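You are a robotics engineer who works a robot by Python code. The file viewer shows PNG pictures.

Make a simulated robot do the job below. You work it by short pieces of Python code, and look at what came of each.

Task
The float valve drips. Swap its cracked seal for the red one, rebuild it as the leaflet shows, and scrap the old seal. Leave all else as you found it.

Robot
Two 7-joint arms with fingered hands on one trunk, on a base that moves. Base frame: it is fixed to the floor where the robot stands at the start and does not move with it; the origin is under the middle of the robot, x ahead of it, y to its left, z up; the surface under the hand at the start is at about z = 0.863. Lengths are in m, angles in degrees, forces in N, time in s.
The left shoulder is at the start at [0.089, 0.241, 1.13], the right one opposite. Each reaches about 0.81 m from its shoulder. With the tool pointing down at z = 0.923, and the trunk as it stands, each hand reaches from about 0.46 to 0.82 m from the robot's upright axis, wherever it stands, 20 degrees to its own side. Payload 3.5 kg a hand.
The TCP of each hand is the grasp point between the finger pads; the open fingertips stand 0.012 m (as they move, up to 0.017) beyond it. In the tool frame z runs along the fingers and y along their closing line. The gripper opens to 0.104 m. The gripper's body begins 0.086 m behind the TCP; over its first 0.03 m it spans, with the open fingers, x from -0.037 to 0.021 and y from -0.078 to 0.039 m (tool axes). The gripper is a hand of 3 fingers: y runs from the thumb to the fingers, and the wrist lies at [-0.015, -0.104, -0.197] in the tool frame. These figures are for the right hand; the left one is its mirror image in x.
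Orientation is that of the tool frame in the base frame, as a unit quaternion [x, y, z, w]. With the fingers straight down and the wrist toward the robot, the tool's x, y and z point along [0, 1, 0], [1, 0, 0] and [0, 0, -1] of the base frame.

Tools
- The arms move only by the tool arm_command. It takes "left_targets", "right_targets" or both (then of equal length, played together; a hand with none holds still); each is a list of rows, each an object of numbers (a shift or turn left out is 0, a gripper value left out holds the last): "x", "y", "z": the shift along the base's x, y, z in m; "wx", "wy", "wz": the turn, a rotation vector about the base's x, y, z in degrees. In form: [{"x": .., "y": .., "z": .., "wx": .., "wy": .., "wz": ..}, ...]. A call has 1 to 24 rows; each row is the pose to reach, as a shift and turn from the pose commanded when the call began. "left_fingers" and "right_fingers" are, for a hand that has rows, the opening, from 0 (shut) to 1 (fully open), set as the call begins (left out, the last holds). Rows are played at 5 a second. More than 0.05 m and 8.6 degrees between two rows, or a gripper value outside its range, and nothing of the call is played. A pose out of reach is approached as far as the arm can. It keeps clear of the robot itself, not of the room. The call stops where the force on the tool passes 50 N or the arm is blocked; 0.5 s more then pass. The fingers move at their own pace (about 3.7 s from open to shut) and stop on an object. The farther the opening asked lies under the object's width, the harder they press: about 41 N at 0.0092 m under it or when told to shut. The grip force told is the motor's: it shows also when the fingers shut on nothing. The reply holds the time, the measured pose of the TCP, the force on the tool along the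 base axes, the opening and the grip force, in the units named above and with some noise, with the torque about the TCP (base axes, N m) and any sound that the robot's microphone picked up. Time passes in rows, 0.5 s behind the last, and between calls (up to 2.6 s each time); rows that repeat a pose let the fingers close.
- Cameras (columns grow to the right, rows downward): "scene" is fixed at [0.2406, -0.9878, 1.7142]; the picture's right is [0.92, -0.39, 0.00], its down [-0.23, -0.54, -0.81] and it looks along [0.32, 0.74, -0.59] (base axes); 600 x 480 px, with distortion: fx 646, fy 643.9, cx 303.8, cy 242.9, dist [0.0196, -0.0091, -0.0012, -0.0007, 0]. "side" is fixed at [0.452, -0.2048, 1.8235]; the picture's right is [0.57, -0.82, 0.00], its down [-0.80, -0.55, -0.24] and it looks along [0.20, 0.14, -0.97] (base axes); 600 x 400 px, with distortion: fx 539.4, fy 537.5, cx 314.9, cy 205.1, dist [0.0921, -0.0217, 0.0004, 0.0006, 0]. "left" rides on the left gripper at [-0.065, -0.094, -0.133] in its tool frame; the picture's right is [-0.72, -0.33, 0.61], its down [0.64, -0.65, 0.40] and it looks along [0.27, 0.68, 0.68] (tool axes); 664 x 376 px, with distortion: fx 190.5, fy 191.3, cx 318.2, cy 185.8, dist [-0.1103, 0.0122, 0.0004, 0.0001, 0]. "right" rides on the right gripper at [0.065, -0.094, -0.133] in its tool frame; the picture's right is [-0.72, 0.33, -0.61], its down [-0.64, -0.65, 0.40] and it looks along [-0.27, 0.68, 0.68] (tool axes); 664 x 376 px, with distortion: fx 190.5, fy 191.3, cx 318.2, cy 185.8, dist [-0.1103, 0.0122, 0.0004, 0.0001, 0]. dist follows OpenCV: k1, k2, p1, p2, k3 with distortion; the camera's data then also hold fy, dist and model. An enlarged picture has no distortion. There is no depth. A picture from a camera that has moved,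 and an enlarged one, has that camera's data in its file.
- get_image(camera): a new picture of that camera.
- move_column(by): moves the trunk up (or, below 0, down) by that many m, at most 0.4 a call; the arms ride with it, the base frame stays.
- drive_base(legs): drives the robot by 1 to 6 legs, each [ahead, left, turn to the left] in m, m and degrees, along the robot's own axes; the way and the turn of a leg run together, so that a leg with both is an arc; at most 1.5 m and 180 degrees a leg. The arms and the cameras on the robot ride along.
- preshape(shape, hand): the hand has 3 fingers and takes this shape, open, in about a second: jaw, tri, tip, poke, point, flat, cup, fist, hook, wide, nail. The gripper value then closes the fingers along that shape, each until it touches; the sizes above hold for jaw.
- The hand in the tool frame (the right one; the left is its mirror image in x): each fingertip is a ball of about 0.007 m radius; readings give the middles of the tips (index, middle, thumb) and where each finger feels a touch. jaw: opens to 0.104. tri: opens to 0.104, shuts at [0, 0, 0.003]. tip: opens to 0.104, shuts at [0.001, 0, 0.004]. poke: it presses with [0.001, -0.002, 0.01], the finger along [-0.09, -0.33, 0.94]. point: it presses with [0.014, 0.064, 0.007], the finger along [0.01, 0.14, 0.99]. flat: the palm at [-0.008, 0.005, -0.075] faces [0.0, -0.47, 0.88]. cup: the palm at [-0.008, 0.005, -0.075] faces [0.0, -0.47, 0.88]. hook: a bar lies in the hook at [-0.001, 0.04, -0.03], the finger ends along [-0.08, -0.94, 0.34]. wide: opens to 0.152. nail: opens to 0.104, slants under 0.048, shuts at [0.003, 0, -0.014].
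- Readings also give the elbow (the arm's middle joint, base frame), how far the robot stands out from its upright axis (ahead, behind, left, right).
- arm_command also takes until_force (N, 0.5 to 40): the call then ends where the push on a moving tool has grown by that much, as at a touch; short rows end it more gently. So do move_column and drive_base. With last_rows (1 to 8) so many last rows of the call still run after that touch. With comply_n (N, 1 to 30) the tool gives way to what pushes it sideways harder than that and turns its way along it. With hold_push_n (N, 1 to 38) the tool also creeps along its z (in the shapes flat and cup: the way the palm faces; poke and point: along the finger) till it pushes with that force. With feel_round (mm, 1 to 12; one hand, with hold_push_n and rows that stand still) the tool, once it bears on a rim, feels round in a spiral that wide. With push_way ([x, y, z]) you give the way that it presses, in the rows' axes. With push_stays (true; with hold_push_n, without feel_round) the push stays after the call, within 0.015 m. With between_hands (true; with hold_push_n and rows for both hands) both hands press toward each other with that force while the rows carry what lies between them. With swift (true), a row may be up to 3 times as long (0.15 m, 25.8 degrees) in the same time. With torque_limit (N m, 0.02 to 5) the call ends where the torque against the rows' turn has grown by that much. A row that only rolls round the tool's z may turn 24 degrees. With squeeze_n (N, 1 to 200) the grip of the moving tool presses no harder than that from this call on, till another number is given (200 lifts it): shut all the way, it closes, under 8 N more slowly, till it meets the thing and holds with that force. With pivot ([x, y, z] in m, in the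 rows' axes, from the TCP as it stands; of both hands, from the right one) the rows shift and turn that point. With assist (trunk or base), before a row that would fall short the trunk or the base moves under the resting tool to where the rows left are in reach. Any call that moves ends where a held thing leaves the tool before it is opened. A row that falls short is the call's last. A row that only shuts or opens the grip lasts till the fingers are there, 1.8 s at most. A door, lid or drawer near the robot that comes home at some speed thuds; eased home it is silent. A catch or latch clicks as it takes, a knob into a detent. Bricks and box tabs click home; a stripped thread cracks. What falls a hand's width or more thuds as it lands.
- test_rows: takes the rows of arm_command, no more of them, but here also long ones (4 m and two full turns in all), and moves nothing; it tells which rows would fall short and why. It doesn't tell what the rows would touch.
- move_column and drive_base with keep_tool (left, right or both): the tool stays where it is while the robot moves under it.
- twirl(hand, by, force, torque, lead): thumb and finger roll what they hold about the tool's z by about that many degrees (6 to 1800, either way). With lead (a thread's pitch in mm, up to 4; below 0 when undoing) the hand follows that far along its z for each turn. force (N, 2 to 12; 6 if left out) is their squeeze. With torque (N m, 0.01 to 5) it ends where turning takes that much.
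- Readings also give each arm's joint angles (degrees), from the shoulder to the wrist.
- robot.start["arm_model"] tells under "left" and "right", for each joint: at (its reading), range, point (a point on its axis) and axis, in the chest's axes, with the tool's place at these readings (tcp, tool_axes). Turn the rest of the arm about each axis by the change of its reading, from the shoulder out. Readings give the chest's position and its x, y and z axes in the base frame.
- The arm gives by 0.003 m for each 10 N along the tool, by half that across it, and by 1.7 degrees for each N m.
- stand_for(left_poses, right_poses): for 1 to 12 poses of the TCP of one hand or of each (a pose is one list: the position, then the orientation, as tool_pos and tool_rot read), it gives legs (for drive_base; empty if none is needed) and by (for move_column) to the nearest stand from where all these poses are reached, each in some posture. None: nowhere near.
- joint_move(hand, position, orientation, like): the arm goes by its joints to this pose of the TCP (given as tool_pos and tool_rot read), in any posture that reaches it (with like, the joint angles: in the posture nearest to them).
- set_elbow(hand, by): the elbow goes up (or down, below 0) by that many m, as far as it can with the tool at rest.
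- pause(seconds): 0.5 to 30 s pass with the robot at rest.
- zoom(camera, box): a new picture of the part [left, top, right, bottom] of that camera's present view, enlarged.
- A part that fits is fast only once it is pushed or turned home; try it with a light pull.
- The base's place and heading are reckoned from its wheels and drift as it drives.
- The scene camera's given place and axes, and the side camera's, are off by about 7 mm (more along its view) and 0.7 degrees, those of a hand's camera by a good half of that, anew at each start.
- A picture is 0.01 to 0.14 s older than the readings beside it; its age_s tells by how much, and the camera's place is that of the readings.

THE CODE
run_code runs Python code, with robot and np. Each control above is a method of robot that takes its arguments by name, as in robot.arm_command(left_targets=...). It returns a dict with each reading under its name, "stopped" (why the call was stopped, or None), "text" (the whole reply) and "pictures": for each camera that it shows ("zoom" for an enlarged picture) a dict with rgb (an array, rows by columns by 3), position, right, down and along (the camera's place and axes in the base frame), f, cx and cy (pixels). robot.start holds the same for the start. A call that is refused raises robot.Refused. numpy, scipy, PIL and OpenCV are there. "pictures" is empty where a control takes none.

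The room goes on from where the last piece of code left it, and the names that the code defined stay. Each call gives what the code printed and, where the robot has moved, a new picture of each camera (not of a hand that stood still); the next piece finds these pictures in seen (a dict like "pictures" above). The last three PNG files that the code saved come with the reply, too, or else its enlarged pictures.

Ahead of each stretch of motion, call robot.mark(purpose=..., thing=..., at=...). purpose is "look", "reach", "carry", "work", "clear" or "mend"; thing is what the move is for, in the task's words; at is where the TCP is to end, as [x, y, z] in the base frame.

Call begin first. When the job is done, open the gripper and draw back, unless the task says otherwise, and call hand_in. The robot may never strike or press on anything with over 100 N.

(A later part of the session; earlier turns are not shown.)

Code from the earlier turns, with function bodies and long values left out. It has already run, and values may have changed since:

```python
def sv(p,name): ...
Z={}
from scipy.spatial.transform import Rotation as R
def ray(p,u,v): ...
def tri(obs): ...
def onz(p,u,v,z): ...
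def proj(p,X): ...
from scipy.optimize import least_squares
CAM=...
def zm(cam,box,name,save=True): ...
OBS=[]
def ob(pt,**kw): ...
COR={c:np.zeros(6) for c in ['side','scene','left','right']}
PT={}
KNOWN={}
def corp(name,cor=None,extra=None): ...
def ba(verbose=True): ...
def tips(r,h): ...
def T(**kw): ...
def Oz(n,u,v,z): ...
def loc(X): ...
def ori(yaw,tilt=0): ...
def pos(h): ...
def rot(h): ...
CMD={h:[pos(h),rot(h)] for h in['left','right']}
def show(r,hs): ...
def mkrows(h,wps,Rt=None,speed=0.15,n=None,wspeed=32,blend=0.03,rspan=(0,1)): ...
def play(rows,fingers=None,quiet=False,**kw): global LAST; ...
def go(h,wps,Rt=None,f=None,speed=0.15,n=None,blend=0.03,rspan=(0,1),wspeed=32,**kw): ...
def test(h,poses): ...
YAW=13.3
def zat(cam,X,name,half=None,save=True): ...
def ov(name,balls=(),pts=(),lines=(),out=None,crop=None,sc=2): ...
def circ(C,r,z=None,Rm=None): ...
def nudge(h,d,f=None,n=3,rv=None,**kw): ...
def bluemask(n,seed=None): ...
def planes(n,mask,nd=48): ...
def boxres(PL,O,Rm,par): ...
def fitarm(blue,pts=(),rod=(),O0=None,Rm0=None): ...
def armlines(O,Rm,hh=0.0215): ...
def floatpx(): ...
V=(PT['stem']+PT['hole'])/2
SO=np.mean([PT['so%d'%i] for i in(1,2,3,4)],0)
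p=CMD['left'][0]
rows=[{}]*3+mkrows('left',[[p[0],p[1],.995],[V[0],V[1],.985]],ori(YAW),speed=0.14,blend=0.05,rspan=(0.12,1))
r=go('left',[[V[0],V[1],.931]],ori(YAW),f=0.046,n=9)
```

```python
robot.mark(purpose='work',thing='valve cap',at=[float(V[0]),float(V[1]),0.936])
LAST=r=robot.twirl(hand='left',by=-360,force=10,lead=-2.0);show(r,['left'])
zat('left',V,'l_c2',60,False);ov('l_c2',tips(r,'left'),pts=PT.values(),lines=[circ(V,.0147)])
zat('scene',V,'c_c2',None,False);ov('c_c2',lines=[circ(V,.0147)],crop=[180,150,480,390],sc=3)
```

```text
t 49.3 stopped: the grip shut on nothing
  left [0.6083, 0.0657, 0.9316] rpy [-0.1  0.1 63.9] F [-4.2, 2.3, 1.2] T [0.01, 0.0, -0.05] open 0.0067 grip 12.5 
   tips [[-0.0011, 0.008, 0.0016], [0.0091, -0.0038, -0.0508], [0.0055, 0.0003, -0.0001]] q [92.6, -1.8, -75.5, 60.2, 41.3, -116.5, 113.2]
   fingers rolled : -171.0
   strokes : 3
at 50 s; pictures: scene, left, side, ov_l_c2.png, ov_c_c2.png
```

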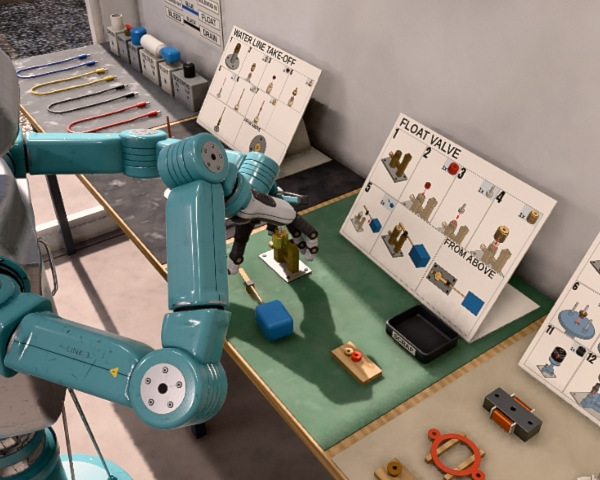

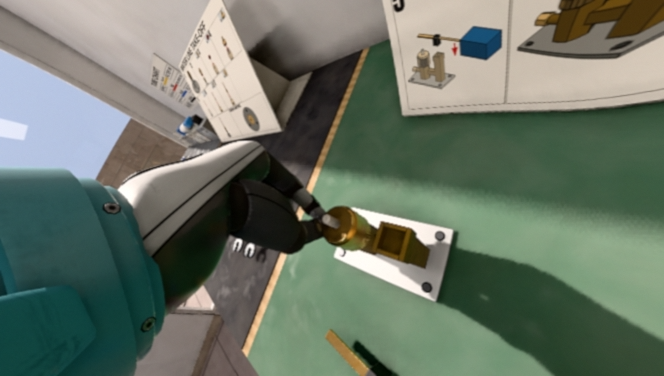

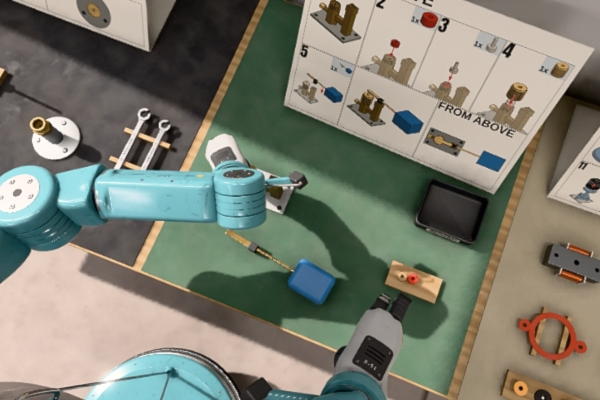

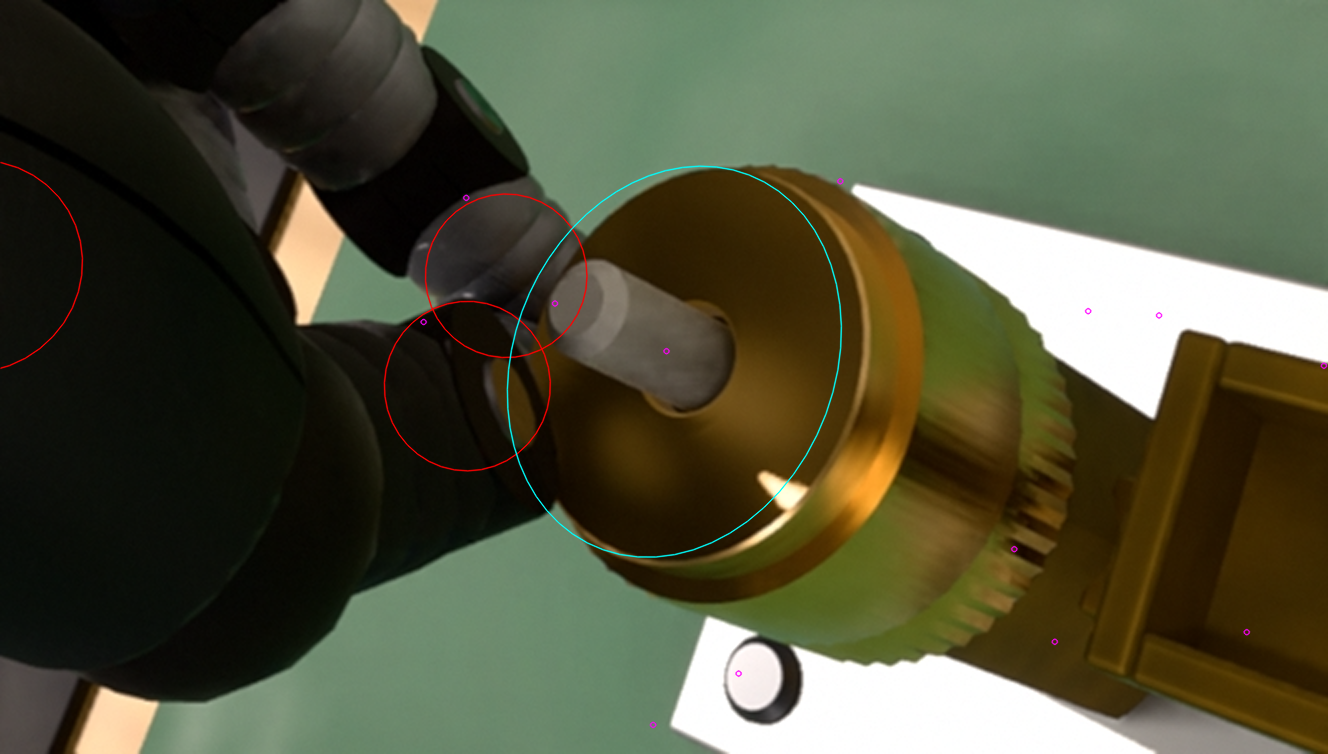

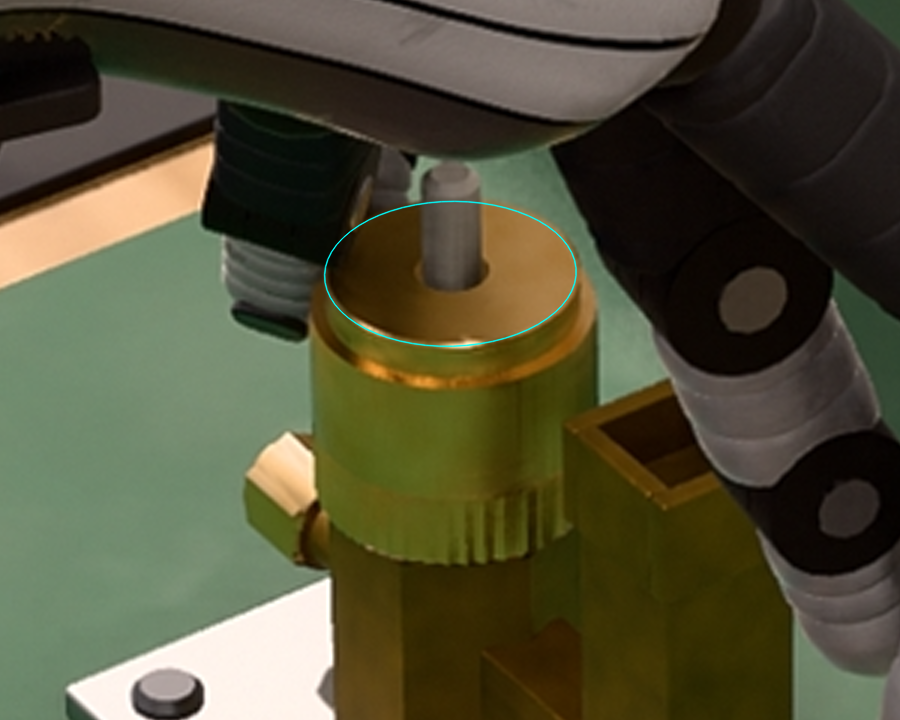

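```python
print(r['text'])
t=robot.test_rows(left_targets=[{}]);print(t['text']);print(tips(r,'left'))
```

```text
time_s: 49.3
left_tool_pos: [0.6083, 0.0657, 0.9316]
left_tool_rot: [0.226, 0.974, -0.001, 0.001]
left_ft_force: [-4.2, 2.3, 1.2]
left_ft_torque: [0.01, 0.0, -0.05]
left_opening: 0.0067
left_finger_force: 12.5
left_shape: tip
left_fingertips: [[-0.0011, 0.008, 0.0016], [0.0091, -0.0038, -0.0508], [0.0055, 0.0003, -0.0001]]
left_joint angles: [92.6, -1.8, -75.5, 60.2, 41.3, -116.5, 113.2]
left_elbow: [0.3912, 0.2031, 1.0947]
right_tool_pos: [0.4878, -0.2558, 1.12]
right_tool_rot: [0.707, 0.707, 0.0, 0.0]
right_ft_force: [0.0, -0.1, -0.6]
right_ft_torque: [0.01, -0.02, 0.01]
right_opening: 0.1035
right_finger_force: 0.0
right_shape: jaw
right_fingertips: [[0.0059, 0.0582, 0.0038], [-0.0112, 0.0592, 0.004], [-0.0001, -0.0588, 0.0022]]
right_joint angles: [93.4, 49.3, -39.5, 117.5, -109.7, 113.5, -128.6]
right_elbow: [0.3012, -0.4557, 1.1264]
trunk travel left (down, up): [-0.229, 0.525]
robot x, y, heading: [-0.001, -0.001, -0.1]
stands out: [0.646, 0.24, 0.297, 0.534]
chest position: [0.0686, -0.0001, 1.1355]
chest axes: [[0.9817, -0.0002, -0.1904], [0.0001, 1.0, -0.0002], [0.1904, 0.0002, 0.9817]]
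fingers rolled: -171.0
strokes: 3
stopped: the grip shut on nothing
every row is in reach
left fingertips at the last pose, as now bent (base frame): [[0.614, 0.071, 0.927], [0.6, 0.064, 0.982], [0.604, 0.064, 0.93]]
[[0.6128 0.0724 0.93  ]
 [0.5984 0.0664 0.9824]
 [0.6035 0.0684 0.9317]]
at 50 s; pictures: scene, side
```

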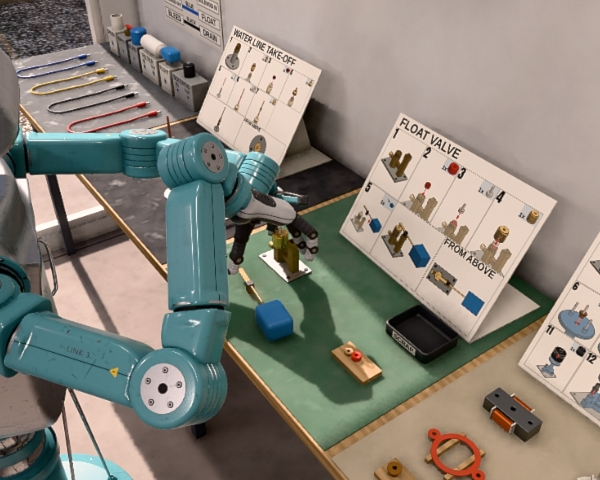

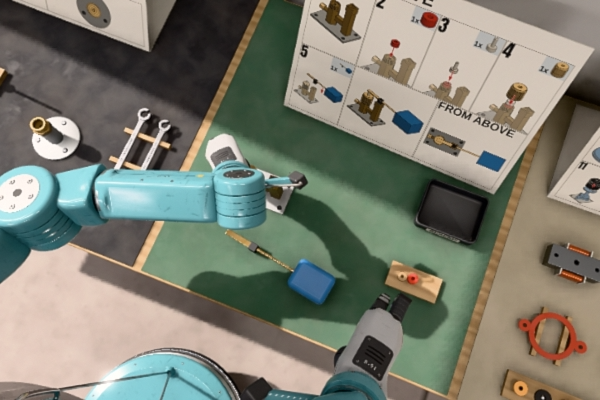

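```python
def cmdpose(h):
    t=robot.test_rows(**{h+'_targets':[{}]})
    import re,json
    l=[x for x in t['text'].split('\n') if 'fingertips at the last pose' in x][0]
    return np.array(json.loads(l.split('frame): ')[1]))
CMD['left']=[np.array([0.6093,0.0637,0.930]),ori(64)]
robot.mark(purpose='mend',thing='valve cap',at=[float(V[0]),float(V[1]),0.931])
p=CMD['left'][0]
r=go('left',[p+[-0.008,0.007,0.008],p+[-0.008,0.007,0.05],[V[0],V[1],0.985]],ori(-32),n=17,blend=0.02,rspan=(0.2,1))
LAST=r=robot.preshape(shape='jaw',hand='left');show(r,['left'])
print(cmdpose('left'),tips(r,'left'))
zat('left',V+[0.005,-0.025,-0.01],'l_c3',65,False);ov('l_c3',pts=PT.values(),lines=[circ(V,.0147)])
```

```text
Traceback (most recent call last):
  File "code31", line 9, in <module>
    r=go('left',[p+[-0.008,0.007,0.008],p+[-0.008,0.007,0.05],[V[0],V[1],0.985]],ori(-32),n=17,blend=0.02,rspan=(0.2,1))
  File "code9", line 53, in go
    return play({h:mkrows(h,wps,Rt,speed,n,wspeed,blend,rspan)},{h:f},**kw)
  File "code9", line 45, in play
    r=robot.arm_command(**a,**kw);LAST=r
Refused: row 6 steps farther than a row can; nothing moved
at 50 s; pictures: scene, side
```

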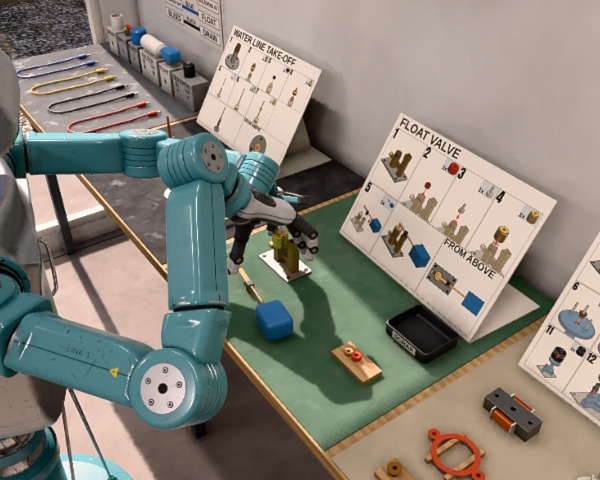

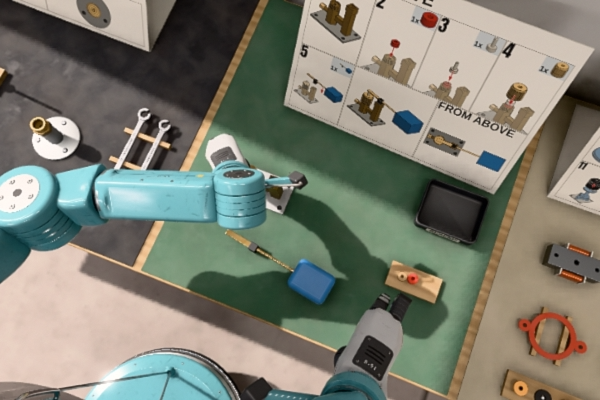

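```python
r=go('left',[p+[-0.008,0.007,0.008],p+[-0.008,0.007,0.05],[V[0],V[1],0.985]],ori(-30),n=20,blend=0.02,rspan=(0.2,1))
LAST=r=robot.preshape(shape='jaw',hand='left');show(r,['left'])
print(cmdpose('left'),tips(r,'left'))
zat('left',V+[0.005,-0.025,-0.01],'l_c3',65,False);ov('l_c3',pts=PT.values(),lines=[circ(V,.0147)])
```

```text
t 54.2 stopped: None
  left [0.6162, 0.046, 0.986] rpy [  0.3   0.3 -30.3] F [-0.3, -0.7, -0.5] T [0.02, -0.02, 0.0] open 0.0002 grip 2.8 
   tips [[-0.0063, 0.0006, 0.0011], [0.0095, -0.0006, -0.0566], [0.0063, 0.0003, 0.0016]] q [101.4, 23.9, -80.9, 84.9, 70.1, -68.0, 32.9]
   left joints allow a turn about the tool's z of : [70.0, -110.0]
t 55.1 stopped: None
  left [0.616, 0.0458, 0.9859] rpy [  0.3   0.2 -30.2] F [-0.1, -0.4, 0.7] T [-0.02, 0.01, 0.01] open 0.0912 grip 0.0 
   tips [[-0.0082, 0.0584, 0.0027], [0.0113, 0.0518, 0.0043], [0.0029, -0.056, 0.0025]] q [101.4, 23.9, -80.9, 85.0, 70.0, -68.0, 33.0]
[[0.662 0.009 0.982]
 [0.667 0.028 0.981]
 [0.567 0.077 0.983]] [[0.6624 0.0094 0.9829]
 [0.6665 0.0296 0.9814]
 [0.569  0.0765 0.9836]]
at 55 s; pictures: scene, left, side, ov_l_c3.png
```

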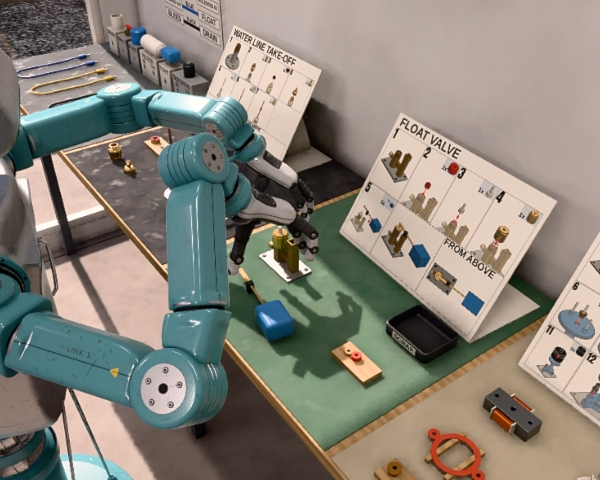

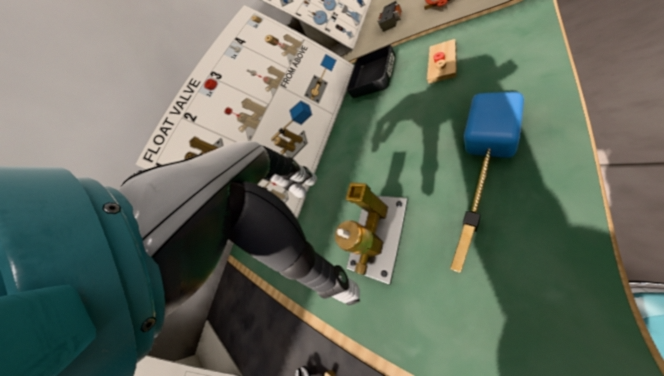

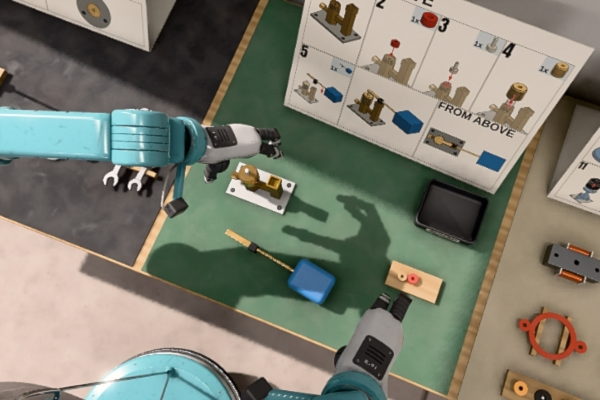

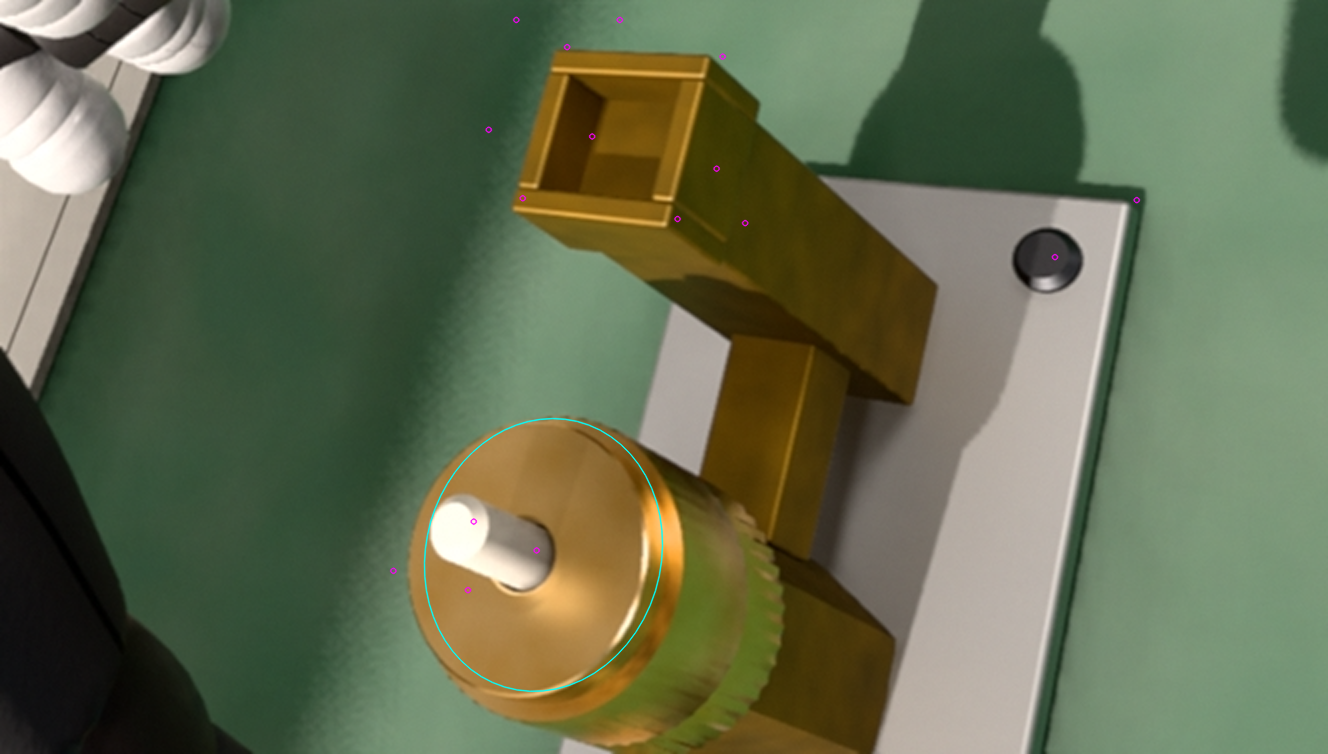

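```python
def ob2(pic,**kw):
    for k,v in kw.items(): OBS.append((k,pic,(v[0]+.5)/2-.5,(v[1]+.5)/2-.5))
ob2('l_c0',stem=(336,429),so1=(718,318),so2=(891,196),so3=(773,48),so4=(615,166),sc3=(944,182),sc2=(1184,464),p3=(969,101),p2=(1320,487))
ob2('l_c2',stem=(577,305),so4=(1183,330),so1=(1087,667),sc1=(754,676),p1=(670,726),p4=(856,184))
ob2('l_c3',stem=(454,527),so3=(554,51),so2=(710,56),so1=(668,227),so4=(513,209),sc2=(1045,255),p2=(1129,203))
EXT={}
def gkey(n): return (CAM[n],)+tuple(np.round(Z[n]['position'],4))+tuple(np.round(Z[n]['along'],4)) if CAM[n] in('left','right') else None
_corp=corp
def corp(name,cor=None,extra=None):
    return _corp(name,cor,EXT.get(gkey(name)) if extra is None else extra)
def ba(verbose=True):
    cams=list(COR);pts=sorted(set(o[0] for o in OBS));names=sorted(set(o[1] for o in OBS))
    gs=sorted(set(gkey(n) for n in names)-{None});gk={n:gkey(n) for n in names}
    for q in pts:
        if q not in PT: PT[q]=tri([(corp(n),u_,v_) for a,n,u_,v_ in OBS if a==q])[0]
    x0=np.concatenate([COR[c] for c in cams]+[PT[q] for q in pts]+[EXT.get(g,np.zeros(6)) for g in gs]);o=24+3*len(pts)
    def f(x):
        cor={c:x[6*i:6*i+6] for i,c in enumerate(cams)};P={q:x[24+3*i:27+3*i] for i,q in enumerate(pts)};E={g:x[o+6*i:o+6*i+6] for i,g in enumerate(gs)}
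        pp={n:_corp(n,cor,E.get(gk[n])) for n in names}
        r=[(proj(pp[n],P[a])-[u_,v_])/1.2 for a,n,u_,v_ in OBS]
        for c in cams:
            r.append(cor[c]/(np.array([.004,.004,.007,.007,.007,.007]) if c in('side','scene') else np.array([.0023,.0023,.003,.004,.004,.004])))
        for g in gs: r.append(E[g]/np.array([.0004]*3+[.0017]*3))
        for q,(X,s) in KNOWN.items():
            if q in P: r.append((P[q]-X)/s)
        return np.concatenate(r)
    s=least_squares(f,x0,x_scale=0.001,max_nfev=8)
    for i,c in enumerate(cams): COR[c]=s.x[6*i:6*i+6]
    for i,g in enumerate(gs): EXT[g]=s.x[o+6*i:o+6*i+6]
    sd=np.sqrt(np.diag(np.linalg.inv(s.jac.T@s.jac)))
    for i,q in enumerate(pts):
        PT[q]=s.x[24+3*i:27+3*i]
        if verbose: print(q,PT[q],(sd[24+3*i:27+3*i]*1000).round(1))
    for c in cams: print(c,(COR[c][:3]*1000).round(1),np.degrees(COR[c][3:]).round(2))
    for g in gs: print([n for n in names if gk[n]==g],(EXT[g][:3]*1000).round(1),np.degrees(EXT[g][3:]).round(2))
    e=s.fun[:2*len(OBS)].reshape(-1,2)*1.2
    print('rms',np.sqrt((e**2).mean()),[(o_[0],o_[1],ee.round(1)) for o_,ee in zip(OBS,e) if np.abs(ee).max()>2.5])
ba()
V=(PT['stem']+PT['hole'])/2;V[2]=PT['hole'][2];SO=np.mean([PT['so%d'%i] for i in(1,2,3,4)],0);K0=np.mean([PT[k] for k in['k1','k2','k3','k4']],0);print(V,SO,K0)
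```

```text
b1 [ 0.6442 -0.2397  0.8723] [0.9 0.9 2.3]
b2 [ 0.6639 -0.3267  0.8729] [1.1 1.2 2.3]
b3 [ 0.6218 -0.3366  0.8724] [1.  1.2 2.3]
b4 [ 0.6018 -0.2492  0.8717] [0.8 1.  2.3]
hole [0.618  0.0455 0.9392] [0.6 0.7 2.1]
k1 [0.6207 0.0036 0.9598] [0.6 0.6 2.1]
k2 [ 0.6236 -0.0092  0.9605] [0.6 0.6 2. ]
k3 [ 0.6368 -0.0061  0.96  ] [0.6 0.6 2.1]
k4 [0.6336 0.0066 0.9596] [0.6 0.6 2.1]
p1 [0.5785 0.0769 0.8672] [0.6 0.6 2.2]
p2 [ 0.6037 -0.0311  0.8667] [0.6 0.6 2.2]
p3 [ 0.6647 -0.0168  0.8663] [0.8 0.7 2.4]
p4 [0.6397 0.0911 0.8667] [0.6 0.8 2.3]
red [ 0.6349 -0.2833  0.8826] [0.9 1.  2.3]
ring [ 0.6281 -0.2663  0.8795] [0.9 1.  2.3]
sc1 [0.5889 0.0696 0.8694] [0.6 0.6 2.2]
sc2 [ 0.6095 -0.0197  0.8698] [0.6 0.6 2.2]
sc3 [ 0.6541 -0.0096  0.8695] [0.6 0.6 2.2]
so1 [0.6165 0.0063 0.9444] [0.5 0.5 2. ]
so2 [ 0.6207 -0.0131  0.9447] [0.5 0.5 2. ]
so3 [ 0.6409 -0.0087  0.9443] [0.6 0.6 2. ]
so4 [0.6363 0.0109 0.9444] [0.5 0.5 2. ]
stem [0.6179 0.0455 0.953 ] [0.5 0.5 2. ]
t1 [0.6119 0.0507 0.9573] [0.6 0.6 2.1]
t2 [0.6208 0.0529 0.9576] [0.6 0.6 2.1]
side [ 4.4 -0.2 11.4] [-0.03 -0.15  0.31]
scene [-2.8 -0.7 -5.6] [-0.01 -0.21 -0.27]
left [-0.3 -1.5  2.9] [-0.21  0.1  -0.18]
right [ 1.4 -1.7  1.5] [0.14 0.03 0.33]
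['l_seal', 'l_valve'] [-0.2 -0.1 -0. ] [ 0.07 -0.04  0.01]
['l_c3'] [0.1 0.1 0.1] [-0.04 -0.03  0.  ]
['l_c0'] [ 0.  -0.2 -0.2] [-0.    0.05 -0.02]
['l_h3'] [ 0.2 -0.1  0. ] [0.04 0.04 0.03]
['l_h1'] [-0.1  0.2 -0.1] [-0.05 -0.02 -0.03]
['l_c2'] [-0.1  0.   0.2] [-0.06  0.01 -0.03]
['r_h1'] [ 0.  -0.   0.1] [-0.    0.04  0.02]
['r_seal', 'r_v2'] [0.1 0.  0.1] [-0.03  0.02  0.06]
['r_v3'] [-0.1 -0.1 -0.2] [ 0.06 -0.05 -0.02]
rms 0.6545816590771596 [('stem', 'l_h3', array([ 0.2, -3.5]))]
[0.618  0.0455 0.9392] [ 0.6286 -0.0011  0.9445] [ 0.6287 -0.0013  0.96  ]
at 55 s; pictures: none, as the robot has not moved
```

```python
robot.mark(purpose='reach',thing='valve cap',at=[float(V[0]),float(V[1]),0.930])
r=go('left',[[V[0],V[1]+0.0003,.930]],ori(-30),f=0.042,n=9)
r=play({'left':[{}]},{'left':0},squeeze_n=20)
print(rot('left').inv().apply(V-pos('left')))
zat('left',V,'l_c4',70,False);ov('l_c4',tips(r,'left'),lines=[circ(V,.0147)])
```

```text
t 57.5 stopped: None
  left [0.6166, 0.0441, 0.9308] rpy [  0.3   0.2 -30.2] F [0.7, 0.0, -0.6] T [0.01, 0.0, 0.0] open 0.0405 grip 0.0 
   tips [[-0.0056, 0.028, 0.0038], [0.0109, 0.0276, 0.0032], [-0.0001, -0.0281, 0.0032]] q [96.8, 24.2, -84.2, 85.4, 65.5, -62.7, 34.8]
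   left joints allow a turn about the tool's z of : [70.0, -110.0]
t 59.0 stopped: None
  left [0.6164, 0.0442, 0.9306] rpy [  0.2   0.4 -30.3] F [-0.3, 0.1, -0.4] T [0.0, -0.02, -0.03] open 0.0243 grip 16.6 
   tips [[-0.0072, 0.0204, 0.0045], [0.0117, 0.0183, 0.0041], [-0.0001, -0.0218, 0.0034]] q [96.8, 24.2, -84.2, 85.4, 65.5, -62.7, 34.8]
   left_mean force : [0.12, -0.16, -0.01]
   left_touch : [[-0.0051, 0.0161, 0.0039], [0.0086, 0.0124, 0.0041], [0.0004, -0.017, 0.003]]
   right_mean force : [0.0, 0.0, 0.03]
   left joints allow a turn about the tool's z of : [70.0, -110.0]
[ 0.0019  0.0006 -0.0086]
at 59 s; pictures: scene, left, side, ov_l_c4.png
```

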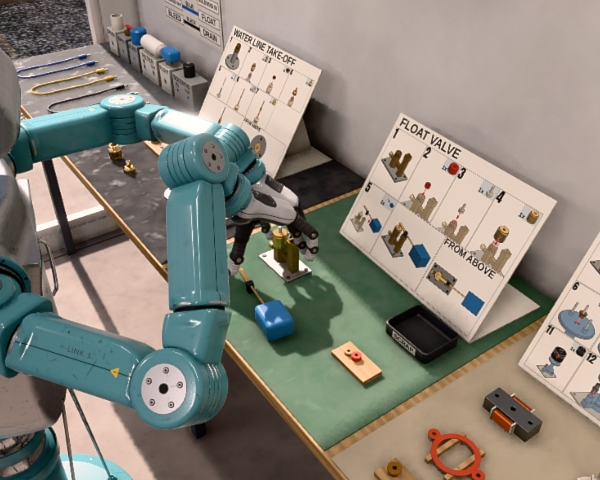

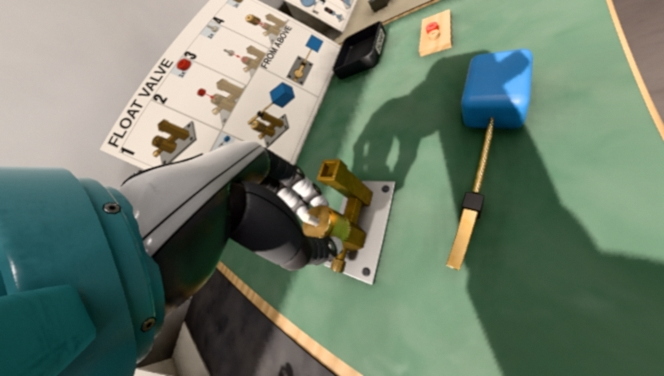

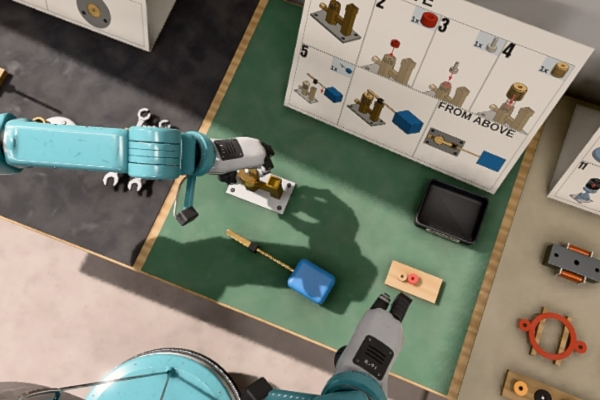

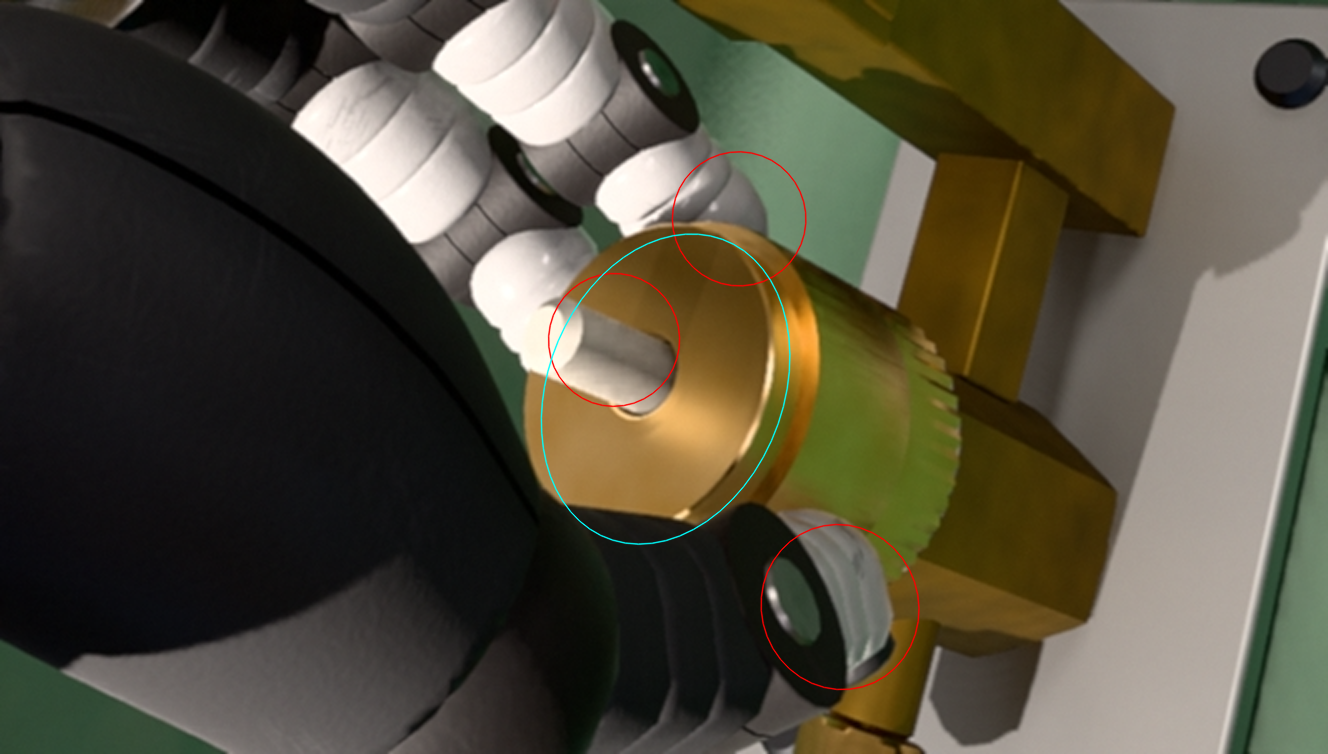

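```python
robot.mark(purpose='work',thing='valve cap',at=[float(V[0]),float(V[1]),0.935])
def roll(h,deg,dz=0,n=8,pre=0,f=None,dxy=(0,0),**kw):
    tt=np.linspace(0,1,401);v=np.minimum(1,np.minimum(tt,1-tt)/0.25);S=np.cumsum(v);S/=S[-1]
    rows=[{}]*pre+[dict(x=float(dxy[0]*g),y=float(dxy[1]*g),z=float(dz*g),wz=float(deg*g)) for g in np.interp(np.arange(1,n+1)/n,tt,S)]
    return play({h:rows},{h:f},**kw)
def capview(tag):
    zm('scene',[240,200,340,280],'c_'+tag,False);zm('side',[218,150,318,217],'s_'+tag,False)
    ov('c_'+tag,lines=[circ(V,.0147)],crop=[140,130,360,330],sc=4)
capview('a')
r=roll('left',80,0.001,n=13)
capview('b')
zat('left',V,'l_c5',70,False);ov('l_c5',tips(r,'left'),lines=[circ(V,.0147)])
```

```text
t 62.0 stopped: None
  left [0.6149, 0.0471, 0.9319] rpy [ 0.2  0.2 50. ] F [-7.7, 3.7, 0.4] T [0.02, 0.0, -0.04] open 0.0209 grip 20.3 
   tips [[-0.0057, 0.02, 0.0037], [0.0124, 0.0158, 0.0045], [-0.0002, -0.0213, 0.0029]] q [97.9, 0.3, -85.6, 64.4, 50.5, -106.4, 107.8]
   left_touch : [[-0.0046, 0.016, 0.0036], [0.0072, 0.013, 0.0044], [-0.0028, -0.0168, 0.0032]]
   left joints allow a turn about the tool's z of : [150.0, -30.0]
at 62 s; pictures: scene, left, side, ov_c_a.png, ov_c_b.png, ov_l_c5.png
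```

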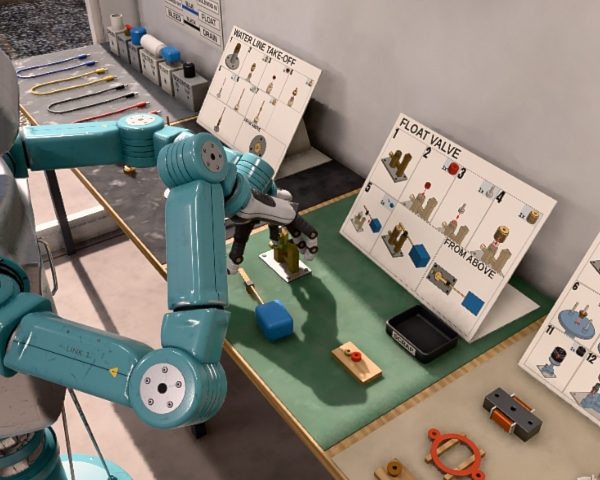

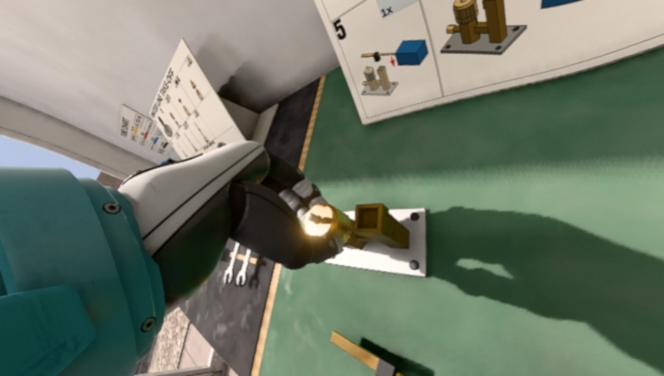

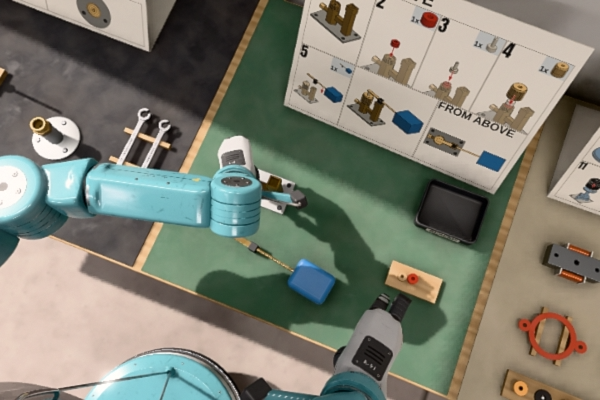

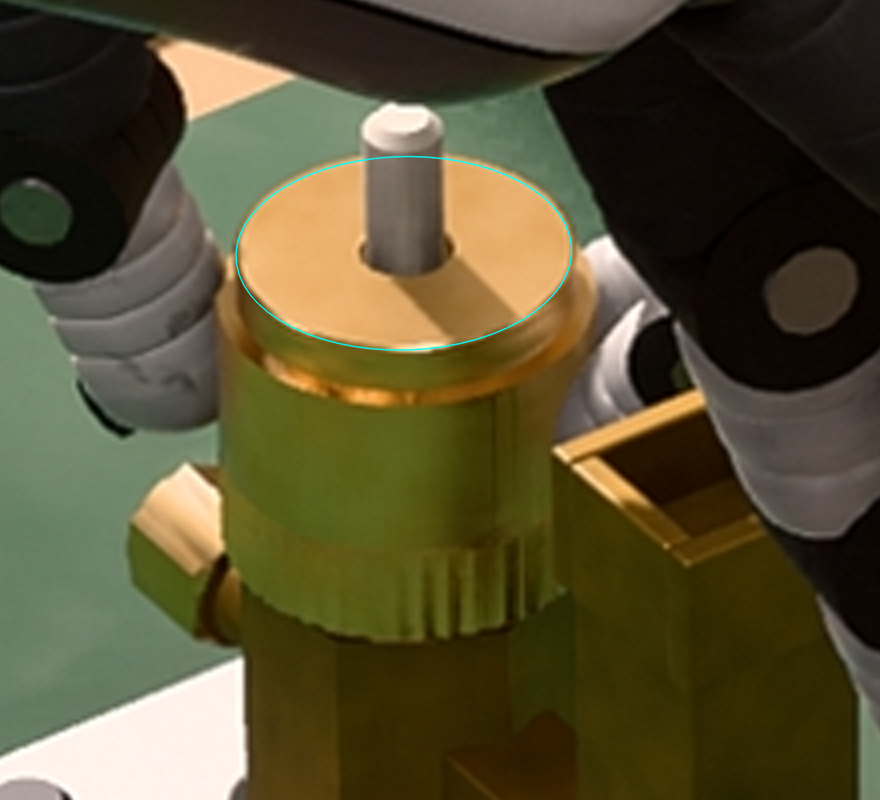

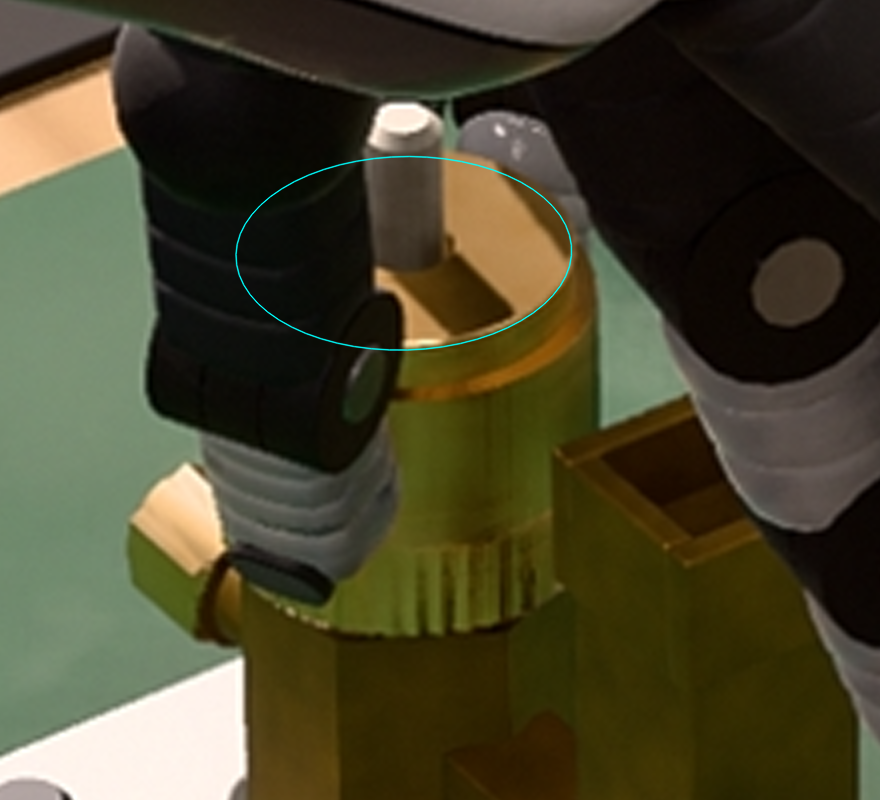

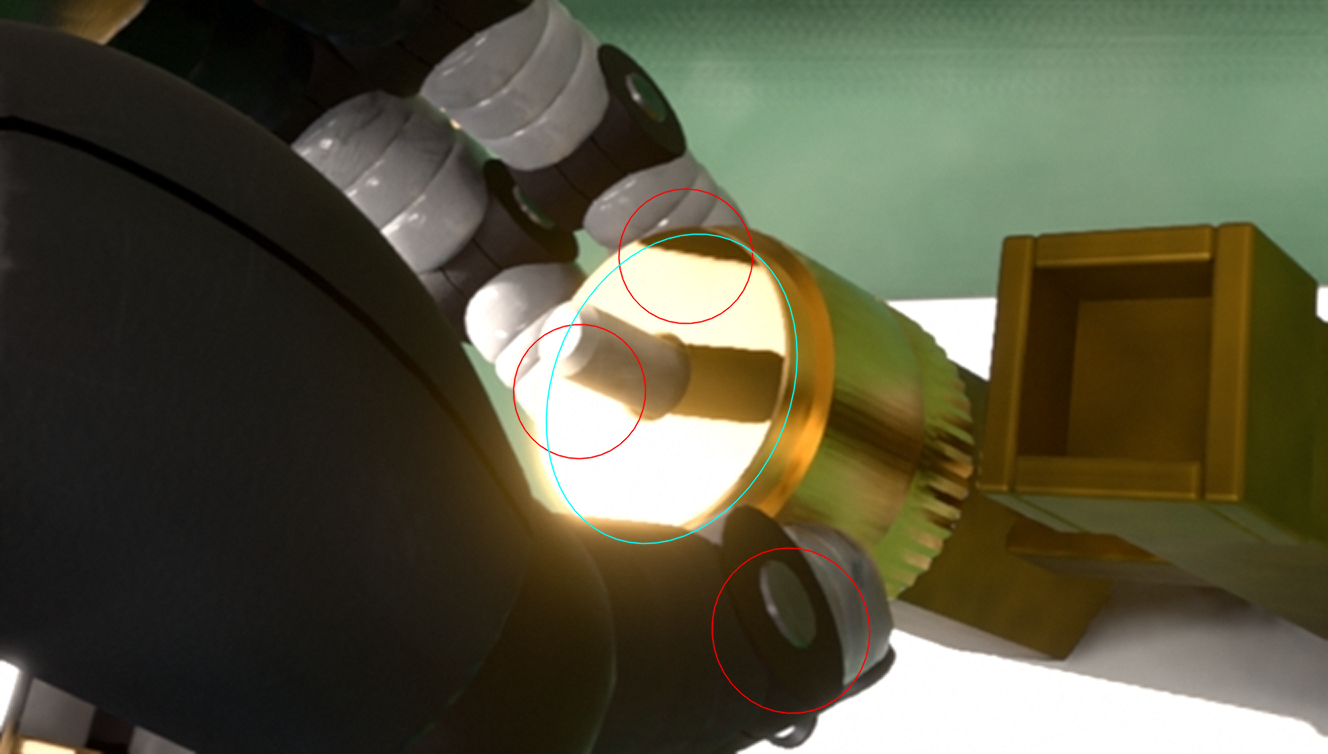

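```python
def camtcp(p,h):
    sx=-1 if h=='left' else 1
    M=np.array([p['right'],p['down'],p['along']]).T
    return p['position']+M@CT[h]
CT={}
for h in['left','right']:
    p=robot.start['pictures'][h];M=np.array([p['right'],p['down'],p['along']]).T
    off=R.from_quat(robot.start[h+'_tool_rot']).apply([0.065*(-1 if h=='left' else 1),-0.094,-0.133])
    CT[h]=M.T@(-off);print(h,p['position']-robot.start[h+'_tool_pos'],off)
for n,c,m in [('l_h1',[.6269,-.0037,.982],[0.6272,-0.0035,0.9816]),('l_h2',[.6267,-.0023,.9591],[0.6279,-0.0056,0.9592]),('l_h3',[.6267,-.0028,.9811],[0.6273,-0.0022,0.9803]),('l_c0',[.6156,.0459,.985],[0.6162,0.0474,0.9853]),('l_c1',[.6156,.0459,.931],[0.6148,0.047,0.9293]),('l_c3',[.6156,.0459,.985],[0.616,0.0458,0.9859]),('l_c4',[.618,.0458,.93],[0.6164,0.0442,0.9306]),('l_c5',[.618,.0458,.931],[0.6149,0.0471,0.9319])]:
    t=camtcp(Z[n],'left');print(n,t,'cam-cmd',((t-c)*1000).round(1),'cam-meas',((t-m)*1000).round(1))
for i in range(3):
    r=robot.get_image(camera='left');print(r.get('left_tool_pos'),camtcp(r['pictures']['left'],'left'),list(r.keys()))
print(cmdpose('left'),CMD['left'][0]+CMD['left'][1].apply(LAST['left_fingertips']))
```

```text
left [-0.0939 -0.0667  0.1323] [-0.094 -0.065  0.133]
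right [-0.0947  0.0647  0.1315] [-0.094  0.065  0.133]
l_h1 [ 0.6277 -0.005   0.9811] cam-cmd [ 0.8 -1.3 -0.9] cam-meas [ 0.5 -1.5 -0.5]
l_h2 [ 0.6273 -0.0056  0.9579] cam-cmd [ 0.6 -3.3 -1.2] cam-meas [-0.6 -0.  -1.3]
l_h3 [ 0.6266 -0.0037  0.9803] cam-cmd [-0.1 -0.9 -0.8] cam-meas [-0.7 -1.5  0. ]
l_c0 [0.6161 0.0472 0.983 ] cam-cmd [ 0.5  1.3 -2. ] cam-meas [-0.1 -0.2 -2.3]
l_c1 [0.6155 0.0465 0.9293] cam-cmd [-0.1  0.6 -1.7] cam-meas [ 0.7 -0.5  0. ]
l_c3 [0.6151 0.0455 0.9854] cam-cmd [-0.5 -0.4  0.4] cam-meas [-0.9 -0.3 -0.5]
l_c4 [0.6183 0.0456 0.9306] cam-cmd [ 0.3 -0.2  0.6] cam-meas [ 1.9  1.4 -0. ]
l_c5 [0.6159 0.047  0.9305] cam-cmd [-2.1  1.2 -0.5] cam-meas [ 1.  -0.1 -1.4]
None [0.6159 0.047  0.9305] ['stopped', 'text', 'taken', 'pictures']
None [0.6159 0.047  0.9305] ['stopped', 'text', 'taken', 'pictures']
None [0.6159 0.047  0.9305] ['stopped', 'text', 'taken', 'pictures']
[[0.635 0.057 0.927]
 [0.619 0.065 0.927]
 [0.605 0.029 0.928]] [[0.6352 0.0574 0.9273]
 [0.6186 0.0659 0.9265]
 [0.6044 0.0293 0.9281]]
at 62 s; pictures: scene, side
```

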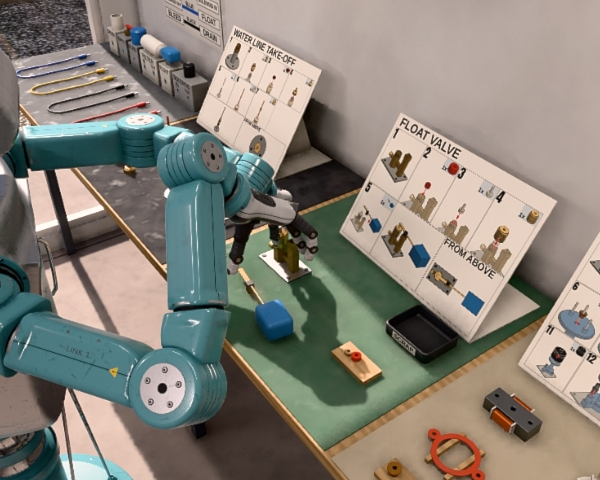

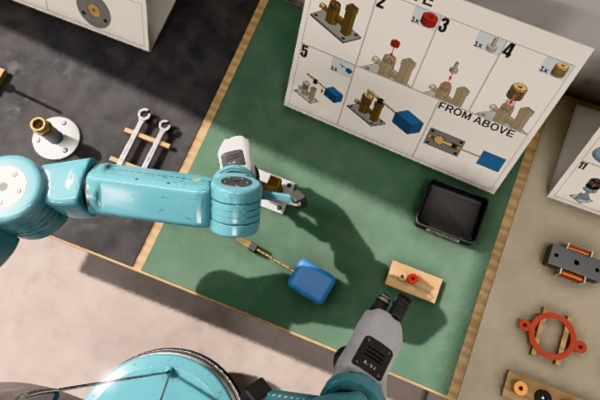

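```python
VC=np.array([0.6166,0.0453])
def rollx(h,deg,dz=0,n=9,**kw):
    try: return roll(h,deg,dz,n=n,**kw)
    except robot.Refused as e:
        print('refused',e);return roll(h,deg,dz,n=int(np.ceil(abs(deg)/6.3)),**kw)
def undo(z):
    c=CMD['left'][0]
    rollx('left',-80,z-c[2],n=8,pre=2,f=0.039,dxy=VC-c[:2])
    play({'left':[{}]},{'left':0},squeeze_n=16)
    return rollx('left',80,0.0025,n=9)
r=undo(0.9305)
capview('c')
```

```text
t 66.1 stopped: None
  left [0.6171, 0.045, 0.931] rpy [  0.2   0.1 -30.3] F [1.3, 0.2, -0.2] T [0.0, 0.01, 0.02] open 0.0379 grip 0.0 
   tips [[-0.0048, 0.0267, 0.0036], [0.0105, 0.0271, 0.0037], [0.0003, -0.0276, 0.0034]] q [96.0, 24.3, -83.4, 85.7, 64.8, -63.0, 34.8]
   left joints allow a turn about the tool's z of : [70.0, -110.0]
t 67.4 stopped: None
  left [0.6169, 0.0445, 0.9309] rpy [  0.1   0.2 -30.2] F [-0.4, -1.4, 0.0] T [-0.02, 0.0, 0.07] open 0.0246 grip 12.1 
   tips [[-0.0063, 0.0197, 0.0049], [0.0104, 0.0203, 0.0045], [0.0007, -0.0213, 0.0032]] q [96.0, 24.3, -83.4, 85.7, 64.7, -63.1, 35.0]
   left_mean force : [0.31, -0.65, 0.13]
   left_touch : [[-0.005, 0.0164, 0.0052], [0.0089, 0.0166, 0.0044], [0.0008, -0.0164, 0.003]]
   right_mean force : [0.01, -0.13, -0.24]
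   left joints allow a turn about the tool's z of : [70.0, -110.0]
t 69.6 stopped: None
  left [0.6175, 0.0454, 0.9308] rpy [-0.2  0.3 49.9] F [2.5, -3.5, -3.7] T [0.01, 0.0, -0.03] open 0.0246 grip 15.4 
   tips [[-0.0072, 0.0201, 0.0039], [0.0109, 0.0192, 0.0035], [0.0007, -0.0213, 0.0032]] q [97.6, 0.1, -84.9, 64.2, 49.8, -106.4, 107.6]
   left_touch : [[-0.0053, 0.0158, 0.0044], [0.0085, 0.0162, 0.0034], [0.0007, -0.0159, 0.0025]]
   left joints allow a turn about the tool's z of : [150.0, -30.0]
at 70 s; pictures: scene, left, side, ov_c_c.png
```

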